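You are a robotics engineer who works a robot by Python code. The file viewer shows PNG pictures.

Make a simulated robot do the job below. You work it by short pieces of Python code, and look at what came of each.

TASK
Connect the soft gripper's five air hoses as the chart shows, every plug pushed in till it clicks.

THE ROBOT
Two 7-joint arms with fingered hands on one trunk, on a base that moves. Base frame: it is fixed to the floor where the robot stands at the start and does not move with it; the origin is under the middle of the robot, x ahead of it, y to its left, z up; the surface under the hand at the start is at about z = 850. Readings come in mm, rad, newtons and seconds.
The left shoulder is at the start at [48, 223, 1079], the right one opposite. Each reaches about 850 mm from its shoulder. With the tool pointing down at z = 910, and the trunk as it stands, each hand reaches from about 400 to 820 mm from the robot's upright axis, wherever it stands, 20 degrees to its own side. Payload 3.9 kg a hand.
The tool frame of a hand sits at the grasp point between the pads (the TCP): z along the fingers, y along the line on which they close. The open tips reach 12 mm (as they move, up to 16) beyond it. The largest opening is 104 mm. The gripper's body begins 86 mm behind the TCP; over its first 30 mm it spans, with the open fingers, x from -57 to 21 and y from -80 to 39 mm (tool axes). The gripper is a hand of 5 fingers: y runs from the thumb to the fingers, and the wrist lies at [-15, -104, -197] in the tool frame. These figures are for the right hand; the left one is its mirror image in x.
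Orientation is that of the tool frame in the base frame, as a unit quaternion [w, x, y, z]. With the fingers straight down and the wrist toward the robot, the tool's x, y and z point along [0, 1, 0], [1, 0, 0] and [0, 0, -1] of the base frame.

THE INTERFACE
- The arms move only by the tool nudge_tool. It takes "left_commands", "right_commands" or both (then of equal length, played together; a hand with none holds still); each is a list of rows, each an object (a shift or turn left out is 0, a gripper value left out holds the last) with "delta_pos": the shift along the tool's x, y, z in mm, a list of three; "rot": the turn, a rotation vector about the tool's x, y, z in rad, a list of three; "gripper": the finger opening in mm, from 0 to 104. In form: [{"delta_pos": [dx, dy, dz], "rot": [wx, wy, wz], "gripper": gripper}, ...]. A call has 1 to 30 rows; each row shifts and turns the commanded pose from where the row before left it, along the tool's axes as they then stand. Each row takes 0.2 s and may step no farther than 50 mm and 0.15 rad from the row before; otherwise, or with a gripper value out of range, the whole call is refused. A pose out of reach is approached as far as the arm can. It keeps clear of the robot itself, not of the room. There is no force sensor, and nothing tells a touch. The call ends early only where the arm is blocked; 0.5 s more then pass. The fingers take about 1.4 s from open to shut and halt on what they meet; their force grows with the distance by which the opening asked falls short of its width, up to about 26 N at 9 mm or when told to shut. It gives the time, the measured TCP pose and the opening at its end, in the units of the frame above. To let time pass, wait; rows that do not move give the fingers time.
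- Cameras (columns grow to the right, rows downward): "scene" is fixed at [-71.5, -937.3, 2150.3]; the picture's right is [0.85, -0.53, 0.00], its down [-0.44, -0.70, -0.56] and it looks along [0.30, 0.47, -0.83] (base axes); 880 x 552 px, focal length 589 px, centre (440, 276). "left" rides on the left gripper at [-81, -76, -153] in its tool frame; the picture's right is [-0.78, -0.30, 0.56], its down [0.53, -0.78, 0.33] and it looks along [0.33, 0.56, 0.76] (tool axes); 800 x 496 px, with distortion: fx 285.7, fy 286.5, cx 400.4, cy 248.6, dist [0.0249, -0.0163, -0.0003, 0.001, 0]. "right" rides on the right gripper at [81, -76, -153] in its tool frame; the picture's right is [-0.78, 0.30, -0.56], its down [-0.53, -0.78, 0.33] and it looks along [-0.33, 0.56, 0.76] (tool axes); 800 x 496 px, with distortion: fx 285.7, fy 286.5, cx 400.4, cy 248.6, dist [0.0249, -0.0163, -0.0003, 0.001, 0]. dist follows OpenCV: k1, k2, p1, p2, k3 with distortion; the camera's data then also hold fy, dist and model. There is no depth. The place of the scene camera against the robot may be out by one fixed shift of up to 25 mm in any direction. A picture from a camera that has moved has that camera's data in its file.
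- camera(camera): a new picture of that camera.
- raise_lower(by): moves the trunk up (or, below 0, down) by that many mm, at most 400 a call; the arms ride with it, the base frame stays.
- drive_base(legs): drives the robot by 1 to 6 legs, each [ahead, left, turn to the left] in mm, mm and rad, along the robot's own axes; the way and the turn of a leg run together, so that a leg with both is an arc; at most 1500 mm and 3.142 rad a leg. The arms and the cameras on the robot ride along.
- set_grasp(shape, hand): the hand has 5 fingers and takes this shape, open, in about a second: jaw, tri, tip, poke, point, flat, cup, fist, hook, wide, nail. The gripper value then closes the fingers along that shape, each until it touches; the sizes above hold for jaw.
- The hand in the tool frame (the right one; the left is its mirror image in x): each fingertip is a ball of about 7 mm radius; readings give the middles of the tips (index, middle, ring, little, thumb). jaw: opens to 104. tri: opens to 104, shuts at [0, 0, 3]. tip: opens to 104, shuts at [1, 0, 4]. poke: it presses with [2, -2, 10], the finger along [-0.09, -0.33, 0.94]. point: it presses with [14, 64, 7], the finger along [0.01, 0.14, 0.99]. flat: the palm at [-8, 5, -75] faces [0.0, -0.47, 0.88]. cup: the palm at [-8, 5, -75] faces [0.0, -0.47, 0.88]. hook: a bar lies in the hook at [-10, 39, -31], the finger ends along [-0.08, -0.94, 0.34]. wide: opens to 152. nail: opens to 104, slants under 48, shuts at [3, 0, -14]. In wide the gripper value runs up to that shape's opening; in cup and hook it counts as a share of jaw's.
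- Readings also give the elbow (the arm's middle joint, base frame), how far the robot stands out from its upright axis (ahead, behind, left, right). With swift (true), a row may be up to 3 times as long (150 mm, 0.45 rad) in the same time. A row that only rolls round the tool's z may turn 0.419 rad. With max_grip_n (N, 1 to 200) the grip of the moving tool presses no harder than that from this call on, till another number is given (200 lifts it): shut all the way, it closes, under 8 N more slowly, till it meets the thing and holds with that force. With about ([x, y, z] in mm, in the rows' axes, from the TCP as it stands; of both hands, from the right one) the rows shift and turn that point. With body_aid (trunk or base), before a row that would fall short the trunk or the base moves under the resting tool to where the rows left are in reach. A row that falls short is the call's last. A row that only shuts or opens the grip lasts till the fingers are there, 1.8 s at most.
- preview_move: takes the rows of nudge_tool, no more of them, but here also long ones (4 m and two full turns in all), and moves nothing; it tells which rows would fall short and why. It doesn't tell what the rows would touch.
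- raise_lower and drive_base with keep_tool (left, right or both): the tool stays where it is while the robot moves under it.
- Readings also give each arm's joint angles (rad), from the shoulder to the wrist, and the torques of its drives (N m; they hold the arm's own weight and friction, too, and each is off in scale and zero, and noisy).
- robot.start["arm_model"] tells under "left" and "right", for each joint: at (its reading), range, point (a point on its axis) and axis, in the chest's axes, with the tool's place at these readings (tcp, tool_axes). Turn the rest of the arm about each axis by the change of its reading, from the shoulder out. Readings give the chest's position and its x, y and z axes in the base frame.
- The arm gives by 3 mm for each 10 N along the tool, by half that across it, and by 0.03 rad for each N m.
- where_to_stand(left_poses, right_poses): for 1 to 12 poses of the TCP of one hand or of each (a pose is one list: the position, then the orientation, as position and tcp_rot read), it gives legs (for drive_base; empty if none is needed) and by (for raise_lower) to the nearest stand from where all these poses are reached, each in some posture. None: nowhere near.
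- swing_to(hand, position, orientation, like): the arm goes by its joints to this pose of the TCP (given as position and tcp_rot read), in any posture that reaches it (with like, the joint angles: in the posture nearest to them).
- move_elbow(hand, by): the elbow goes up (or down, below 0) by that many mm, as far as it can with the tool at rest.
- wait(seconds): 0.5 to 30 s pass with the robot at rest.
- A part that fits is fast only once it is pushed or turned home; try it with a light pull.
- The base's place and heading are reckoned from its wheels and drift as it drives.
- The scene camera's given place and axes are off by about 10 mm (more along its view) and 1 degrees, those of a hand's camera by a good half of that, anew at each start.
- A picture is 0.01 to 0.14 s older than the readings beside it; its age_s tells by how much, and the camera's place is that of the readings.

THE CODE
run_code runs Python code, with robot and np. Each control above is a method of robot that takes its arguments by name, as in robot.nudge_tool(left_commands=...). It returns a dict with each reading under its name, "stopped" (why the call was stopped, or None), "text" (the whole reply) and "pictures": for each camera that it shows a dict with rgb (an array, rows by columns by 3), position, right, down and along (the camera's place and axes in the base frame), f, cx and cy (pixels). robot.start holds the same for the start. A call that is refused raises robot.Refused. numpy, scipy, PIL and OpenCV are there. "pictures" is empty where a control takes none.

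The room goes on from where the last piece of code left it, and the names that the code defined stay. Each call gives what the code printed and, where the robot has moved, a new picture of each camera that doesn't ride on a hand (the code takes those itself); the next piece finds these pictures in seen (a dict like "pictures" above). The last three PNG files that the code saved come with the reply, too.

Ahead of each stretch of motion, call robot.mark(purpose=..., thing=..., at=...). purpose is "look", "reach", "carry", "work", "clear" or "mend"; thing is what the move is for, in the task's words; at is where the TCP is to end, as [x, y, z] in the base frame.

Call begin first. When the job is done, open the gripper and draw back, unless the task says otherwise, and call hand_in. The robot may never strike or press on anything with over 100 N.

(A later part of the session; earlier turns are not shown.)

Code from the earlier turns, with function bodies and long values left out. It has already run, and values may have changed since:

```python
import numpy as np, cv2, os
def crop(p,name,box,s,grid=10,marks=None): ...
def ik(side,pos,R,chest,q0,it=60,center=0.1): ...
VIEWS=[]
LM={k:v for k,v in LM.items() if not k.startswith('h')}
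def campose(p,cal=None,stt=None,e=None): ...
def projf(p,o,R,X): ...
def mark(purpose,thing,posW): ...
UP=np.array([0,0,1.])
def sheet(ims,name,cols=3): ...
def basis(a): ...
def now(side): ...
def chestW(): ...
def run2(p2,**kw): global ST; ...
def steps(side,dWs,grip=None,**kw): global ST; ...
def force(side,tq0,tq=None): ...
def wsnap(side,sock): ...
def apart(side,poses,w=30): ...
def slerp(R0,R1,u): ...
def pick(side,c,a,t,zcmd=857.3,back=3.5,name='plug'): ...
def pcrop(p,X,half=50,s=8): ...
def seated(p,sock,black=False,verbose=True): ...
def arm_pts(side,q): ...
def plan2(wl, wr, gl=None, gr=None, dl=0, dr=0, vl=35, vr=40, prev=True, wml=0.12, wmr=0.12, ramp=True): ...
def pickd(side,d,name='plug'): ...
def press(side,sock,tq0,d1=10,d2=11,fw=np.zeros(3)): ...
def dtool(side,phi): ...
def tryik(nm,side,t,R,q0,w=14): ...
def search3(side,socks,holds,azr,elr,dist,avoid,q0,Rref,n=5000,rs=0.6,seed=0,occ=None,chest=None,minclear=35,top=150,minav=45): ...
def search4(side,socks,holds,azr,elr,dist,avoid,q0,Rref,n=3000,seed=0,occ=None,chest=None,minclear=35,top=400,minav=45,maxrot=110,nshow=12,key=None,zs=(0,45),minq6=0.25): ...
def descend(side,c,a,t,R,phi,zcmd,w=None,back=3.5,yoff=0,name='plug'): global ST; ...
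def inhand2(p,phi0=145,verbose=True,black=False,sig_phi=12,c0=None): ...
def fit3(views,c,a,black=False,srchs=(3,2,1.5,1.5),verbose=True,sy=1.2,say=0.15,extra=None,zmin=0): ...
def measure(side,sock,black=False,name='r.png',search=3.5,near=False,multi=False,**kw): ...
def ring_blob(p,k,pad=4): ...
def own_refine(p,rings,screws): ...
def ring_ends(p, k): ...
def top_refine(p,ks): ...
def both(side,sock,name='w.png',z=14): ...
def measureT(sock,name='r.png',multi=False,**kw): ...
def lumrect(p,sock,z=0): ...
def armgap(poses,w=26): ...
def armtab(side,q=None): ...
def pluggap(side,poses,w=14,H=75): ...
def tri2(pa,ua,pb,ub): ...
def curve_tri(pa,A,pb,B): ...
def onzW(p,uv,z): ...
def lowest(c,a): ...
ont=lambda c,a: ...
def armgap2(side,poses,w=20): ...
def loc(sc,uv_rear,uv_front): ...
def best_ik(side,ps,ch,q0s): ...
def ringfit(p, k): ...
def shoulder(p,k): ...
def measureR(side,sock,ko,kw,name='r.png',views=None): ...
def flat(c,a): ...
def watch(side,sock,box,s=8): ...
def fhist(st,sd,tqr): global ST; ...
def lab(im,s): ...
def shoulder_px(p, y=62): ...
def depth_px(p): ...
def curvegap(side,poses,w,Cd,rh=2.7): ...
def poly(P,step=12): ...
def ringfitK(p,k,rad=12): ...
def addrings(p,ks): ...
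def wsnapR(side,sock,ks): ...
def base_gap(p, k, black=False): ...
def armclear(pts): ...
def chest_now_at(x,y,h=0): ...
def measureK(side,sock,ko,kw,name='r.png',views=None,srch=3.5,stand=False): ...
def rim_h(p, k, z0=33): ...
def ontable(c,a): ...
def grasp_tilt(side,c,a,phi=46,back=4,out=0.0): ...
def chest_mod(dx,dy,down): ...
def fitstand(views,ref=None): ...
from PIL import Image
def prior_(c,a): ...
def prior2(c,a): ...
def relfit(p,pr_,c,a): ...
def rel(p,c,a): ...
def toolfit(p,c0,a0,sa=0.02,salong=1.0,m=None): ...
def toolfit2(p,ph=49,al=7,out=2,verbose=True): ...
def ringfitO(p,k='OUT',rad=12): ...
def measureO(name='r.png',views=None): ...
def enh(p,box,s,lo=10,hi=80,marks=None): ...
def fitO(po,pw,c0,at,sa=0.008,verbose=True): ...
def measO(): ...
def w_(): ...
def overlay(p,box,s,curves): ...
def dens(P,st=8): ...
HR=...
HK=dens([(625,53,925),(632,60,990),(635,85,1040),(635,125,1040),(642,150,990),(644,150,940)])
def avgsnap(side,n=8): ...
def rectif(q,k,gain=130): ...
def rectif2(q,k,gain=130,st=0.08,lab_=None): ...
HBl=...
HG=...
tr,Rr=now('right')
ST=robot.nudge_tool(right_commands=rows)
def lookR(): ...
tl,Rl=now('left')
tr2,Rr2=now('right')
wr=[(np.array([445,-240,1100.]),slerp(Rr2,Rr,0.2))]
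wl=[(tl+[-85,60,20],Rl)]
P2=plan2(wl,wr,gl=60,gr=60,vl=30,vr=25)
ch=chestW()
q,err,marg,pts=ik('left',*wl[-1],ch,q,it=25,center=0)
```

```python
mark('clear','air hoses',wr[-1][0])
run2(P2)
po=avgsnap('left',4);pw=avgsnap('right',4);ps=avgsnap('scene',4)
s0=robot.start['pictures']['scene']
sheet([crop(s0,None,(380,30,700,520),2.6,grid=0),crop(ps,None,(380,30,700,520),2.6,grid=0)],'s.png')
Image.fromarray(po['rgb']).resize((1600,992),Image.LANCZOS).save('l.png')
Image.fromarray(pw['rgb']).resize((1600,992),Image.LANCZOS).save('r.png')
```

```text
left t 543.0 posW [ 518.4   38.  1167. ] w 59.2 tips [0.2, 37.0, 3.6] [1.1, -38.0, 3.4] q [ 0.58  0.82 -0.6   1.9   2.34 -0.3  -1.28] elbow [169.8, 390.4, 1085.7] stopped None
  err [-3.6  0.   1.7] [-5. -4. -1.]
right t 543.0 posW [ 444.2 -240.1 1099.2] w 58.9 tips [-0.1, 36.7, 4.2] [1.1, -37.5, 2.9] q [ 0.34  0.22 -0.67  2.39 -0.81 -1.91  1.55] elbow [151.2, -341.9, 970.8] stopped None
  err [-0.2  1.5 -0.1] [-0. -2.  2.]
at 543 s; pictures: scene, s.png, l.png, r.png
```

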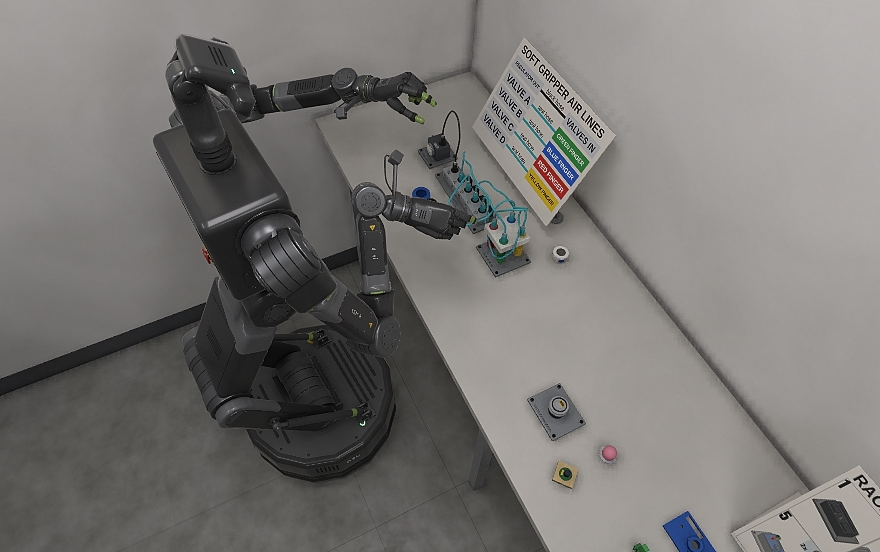

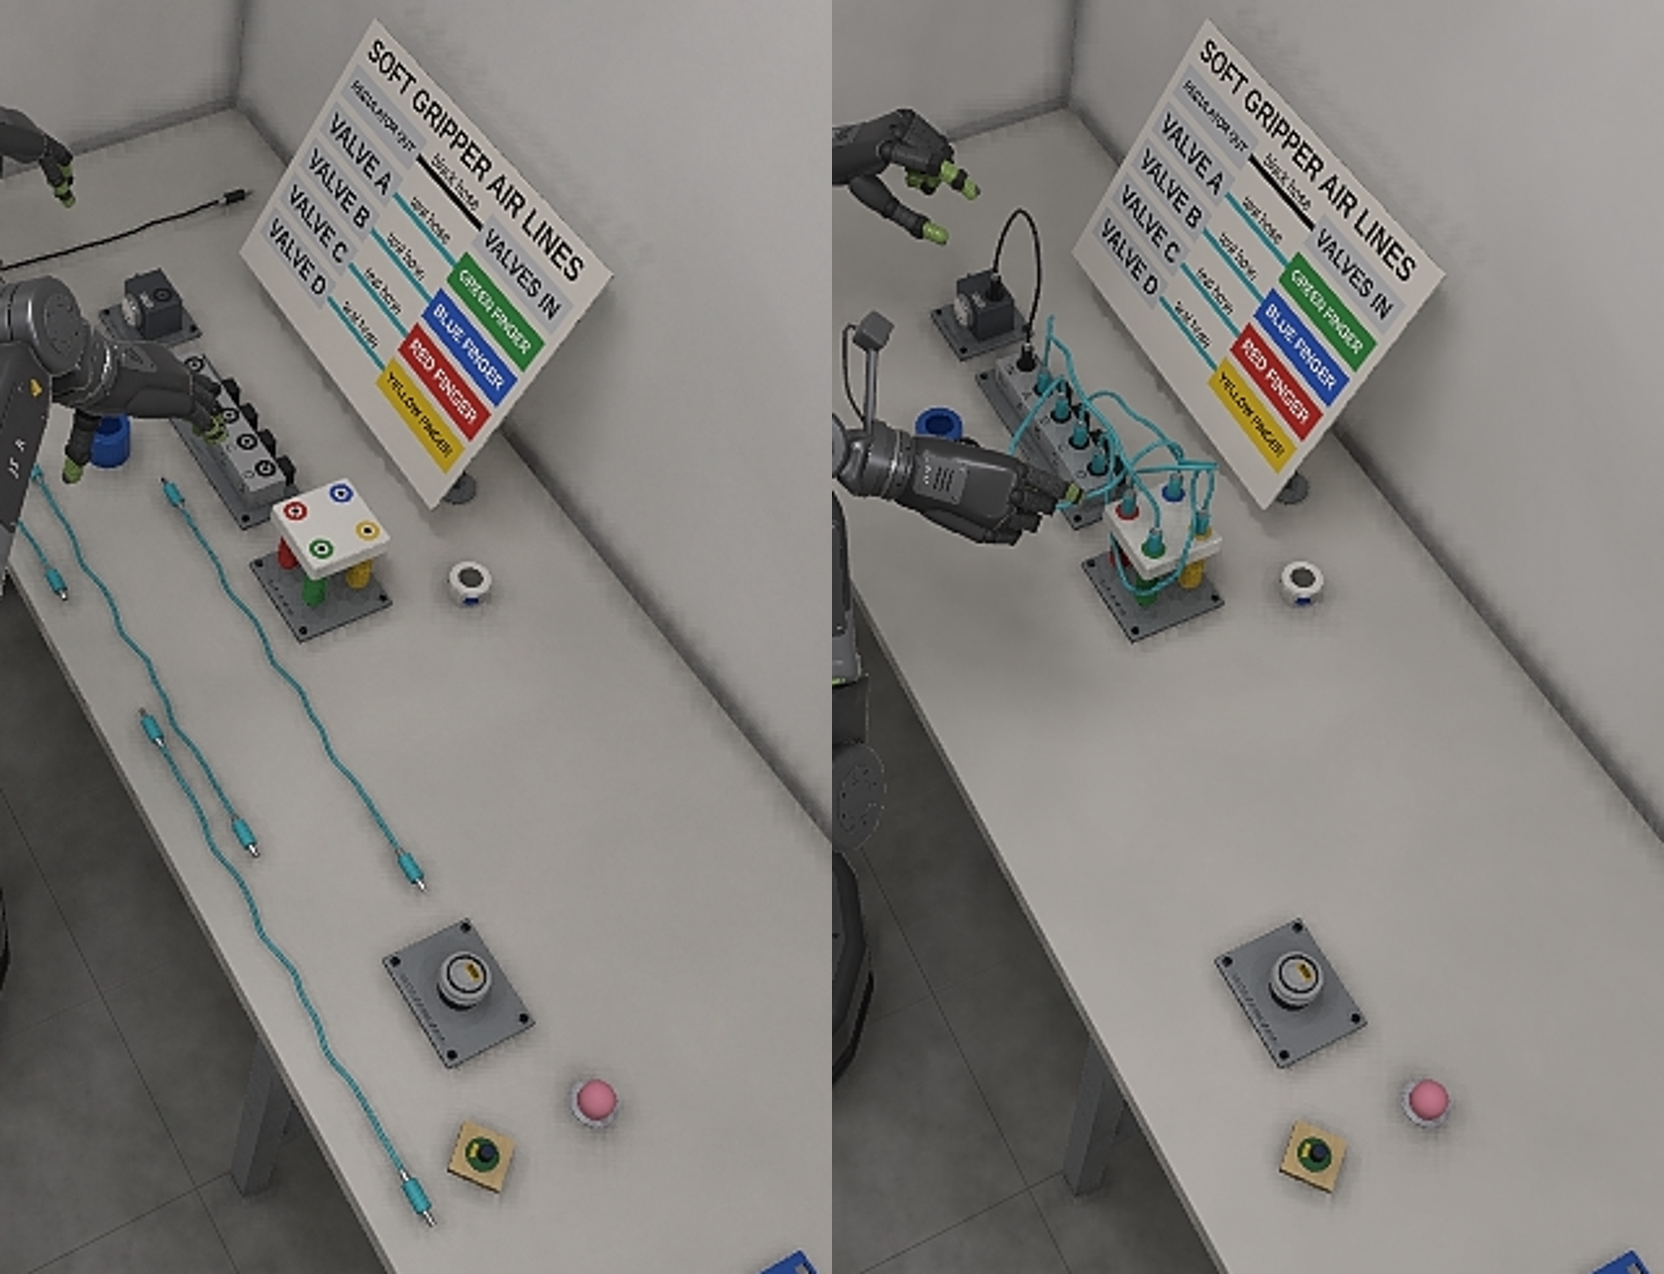

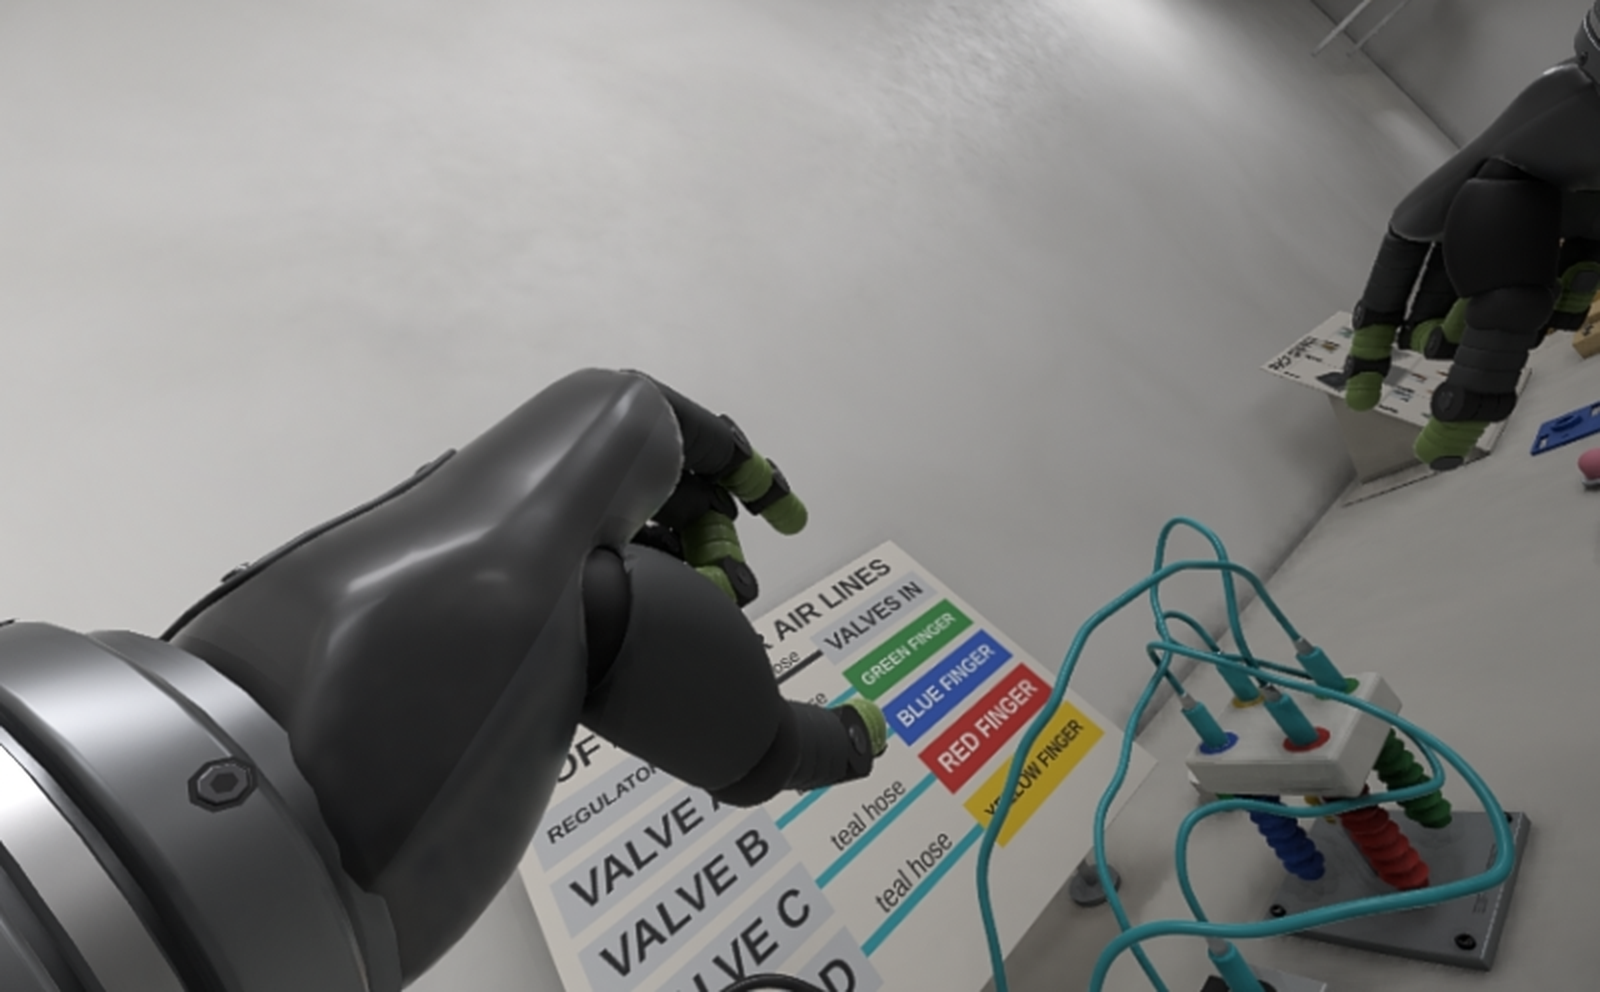

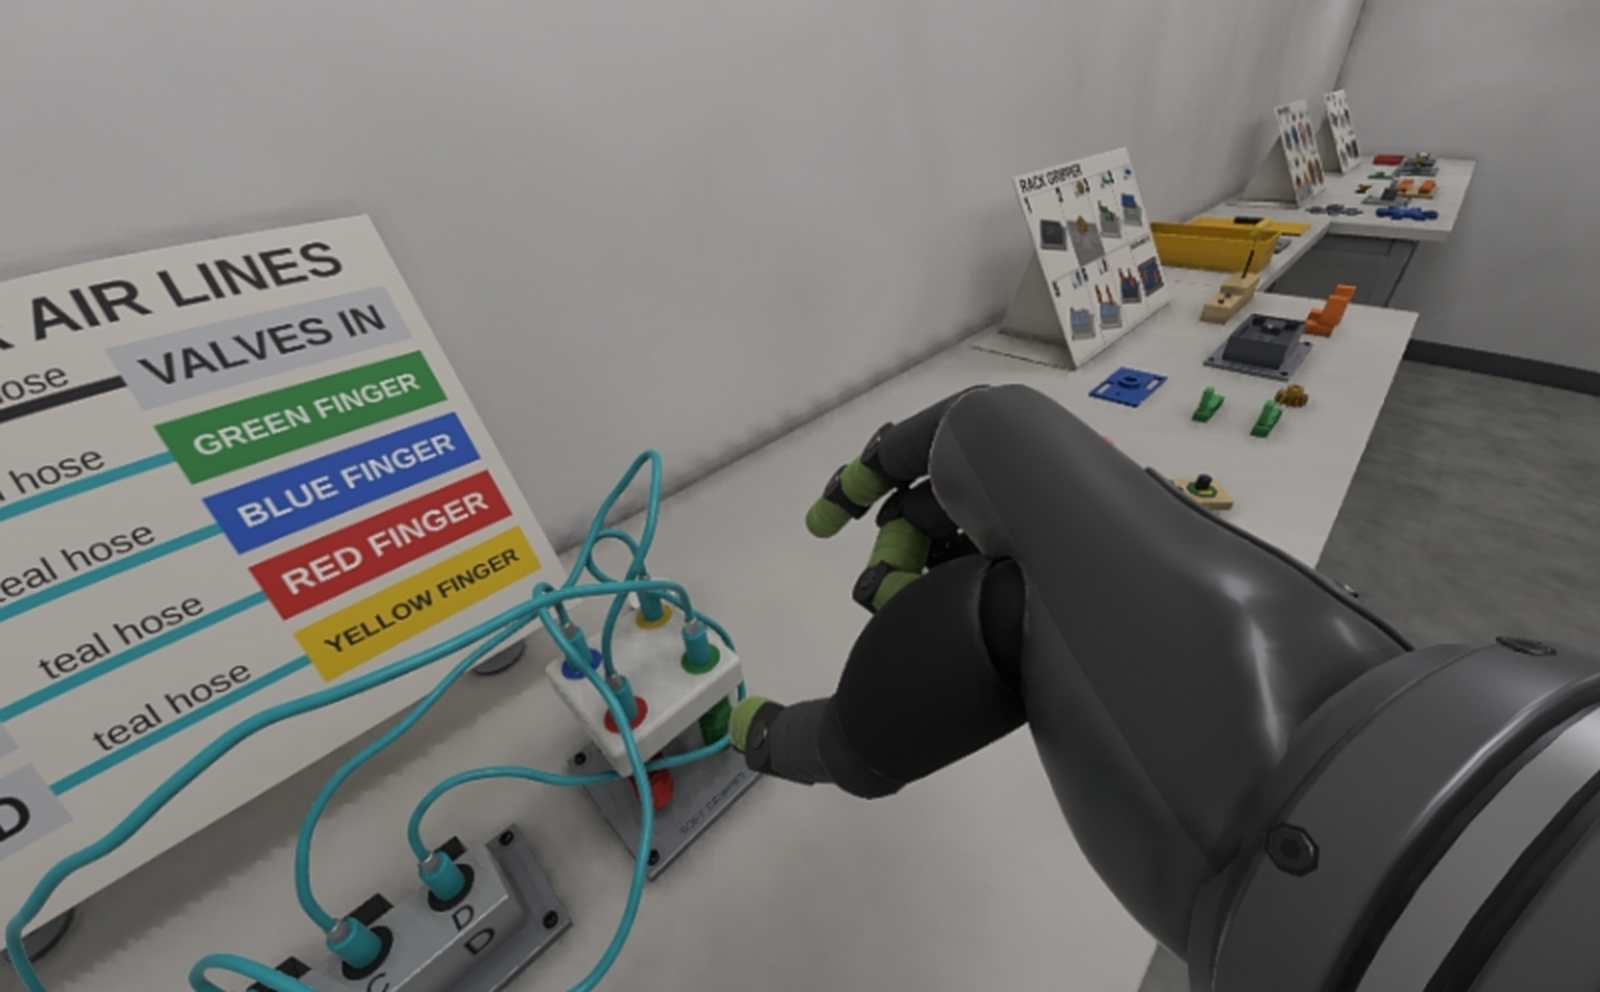

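Request:
hand_in()

```text
Handed in.
```

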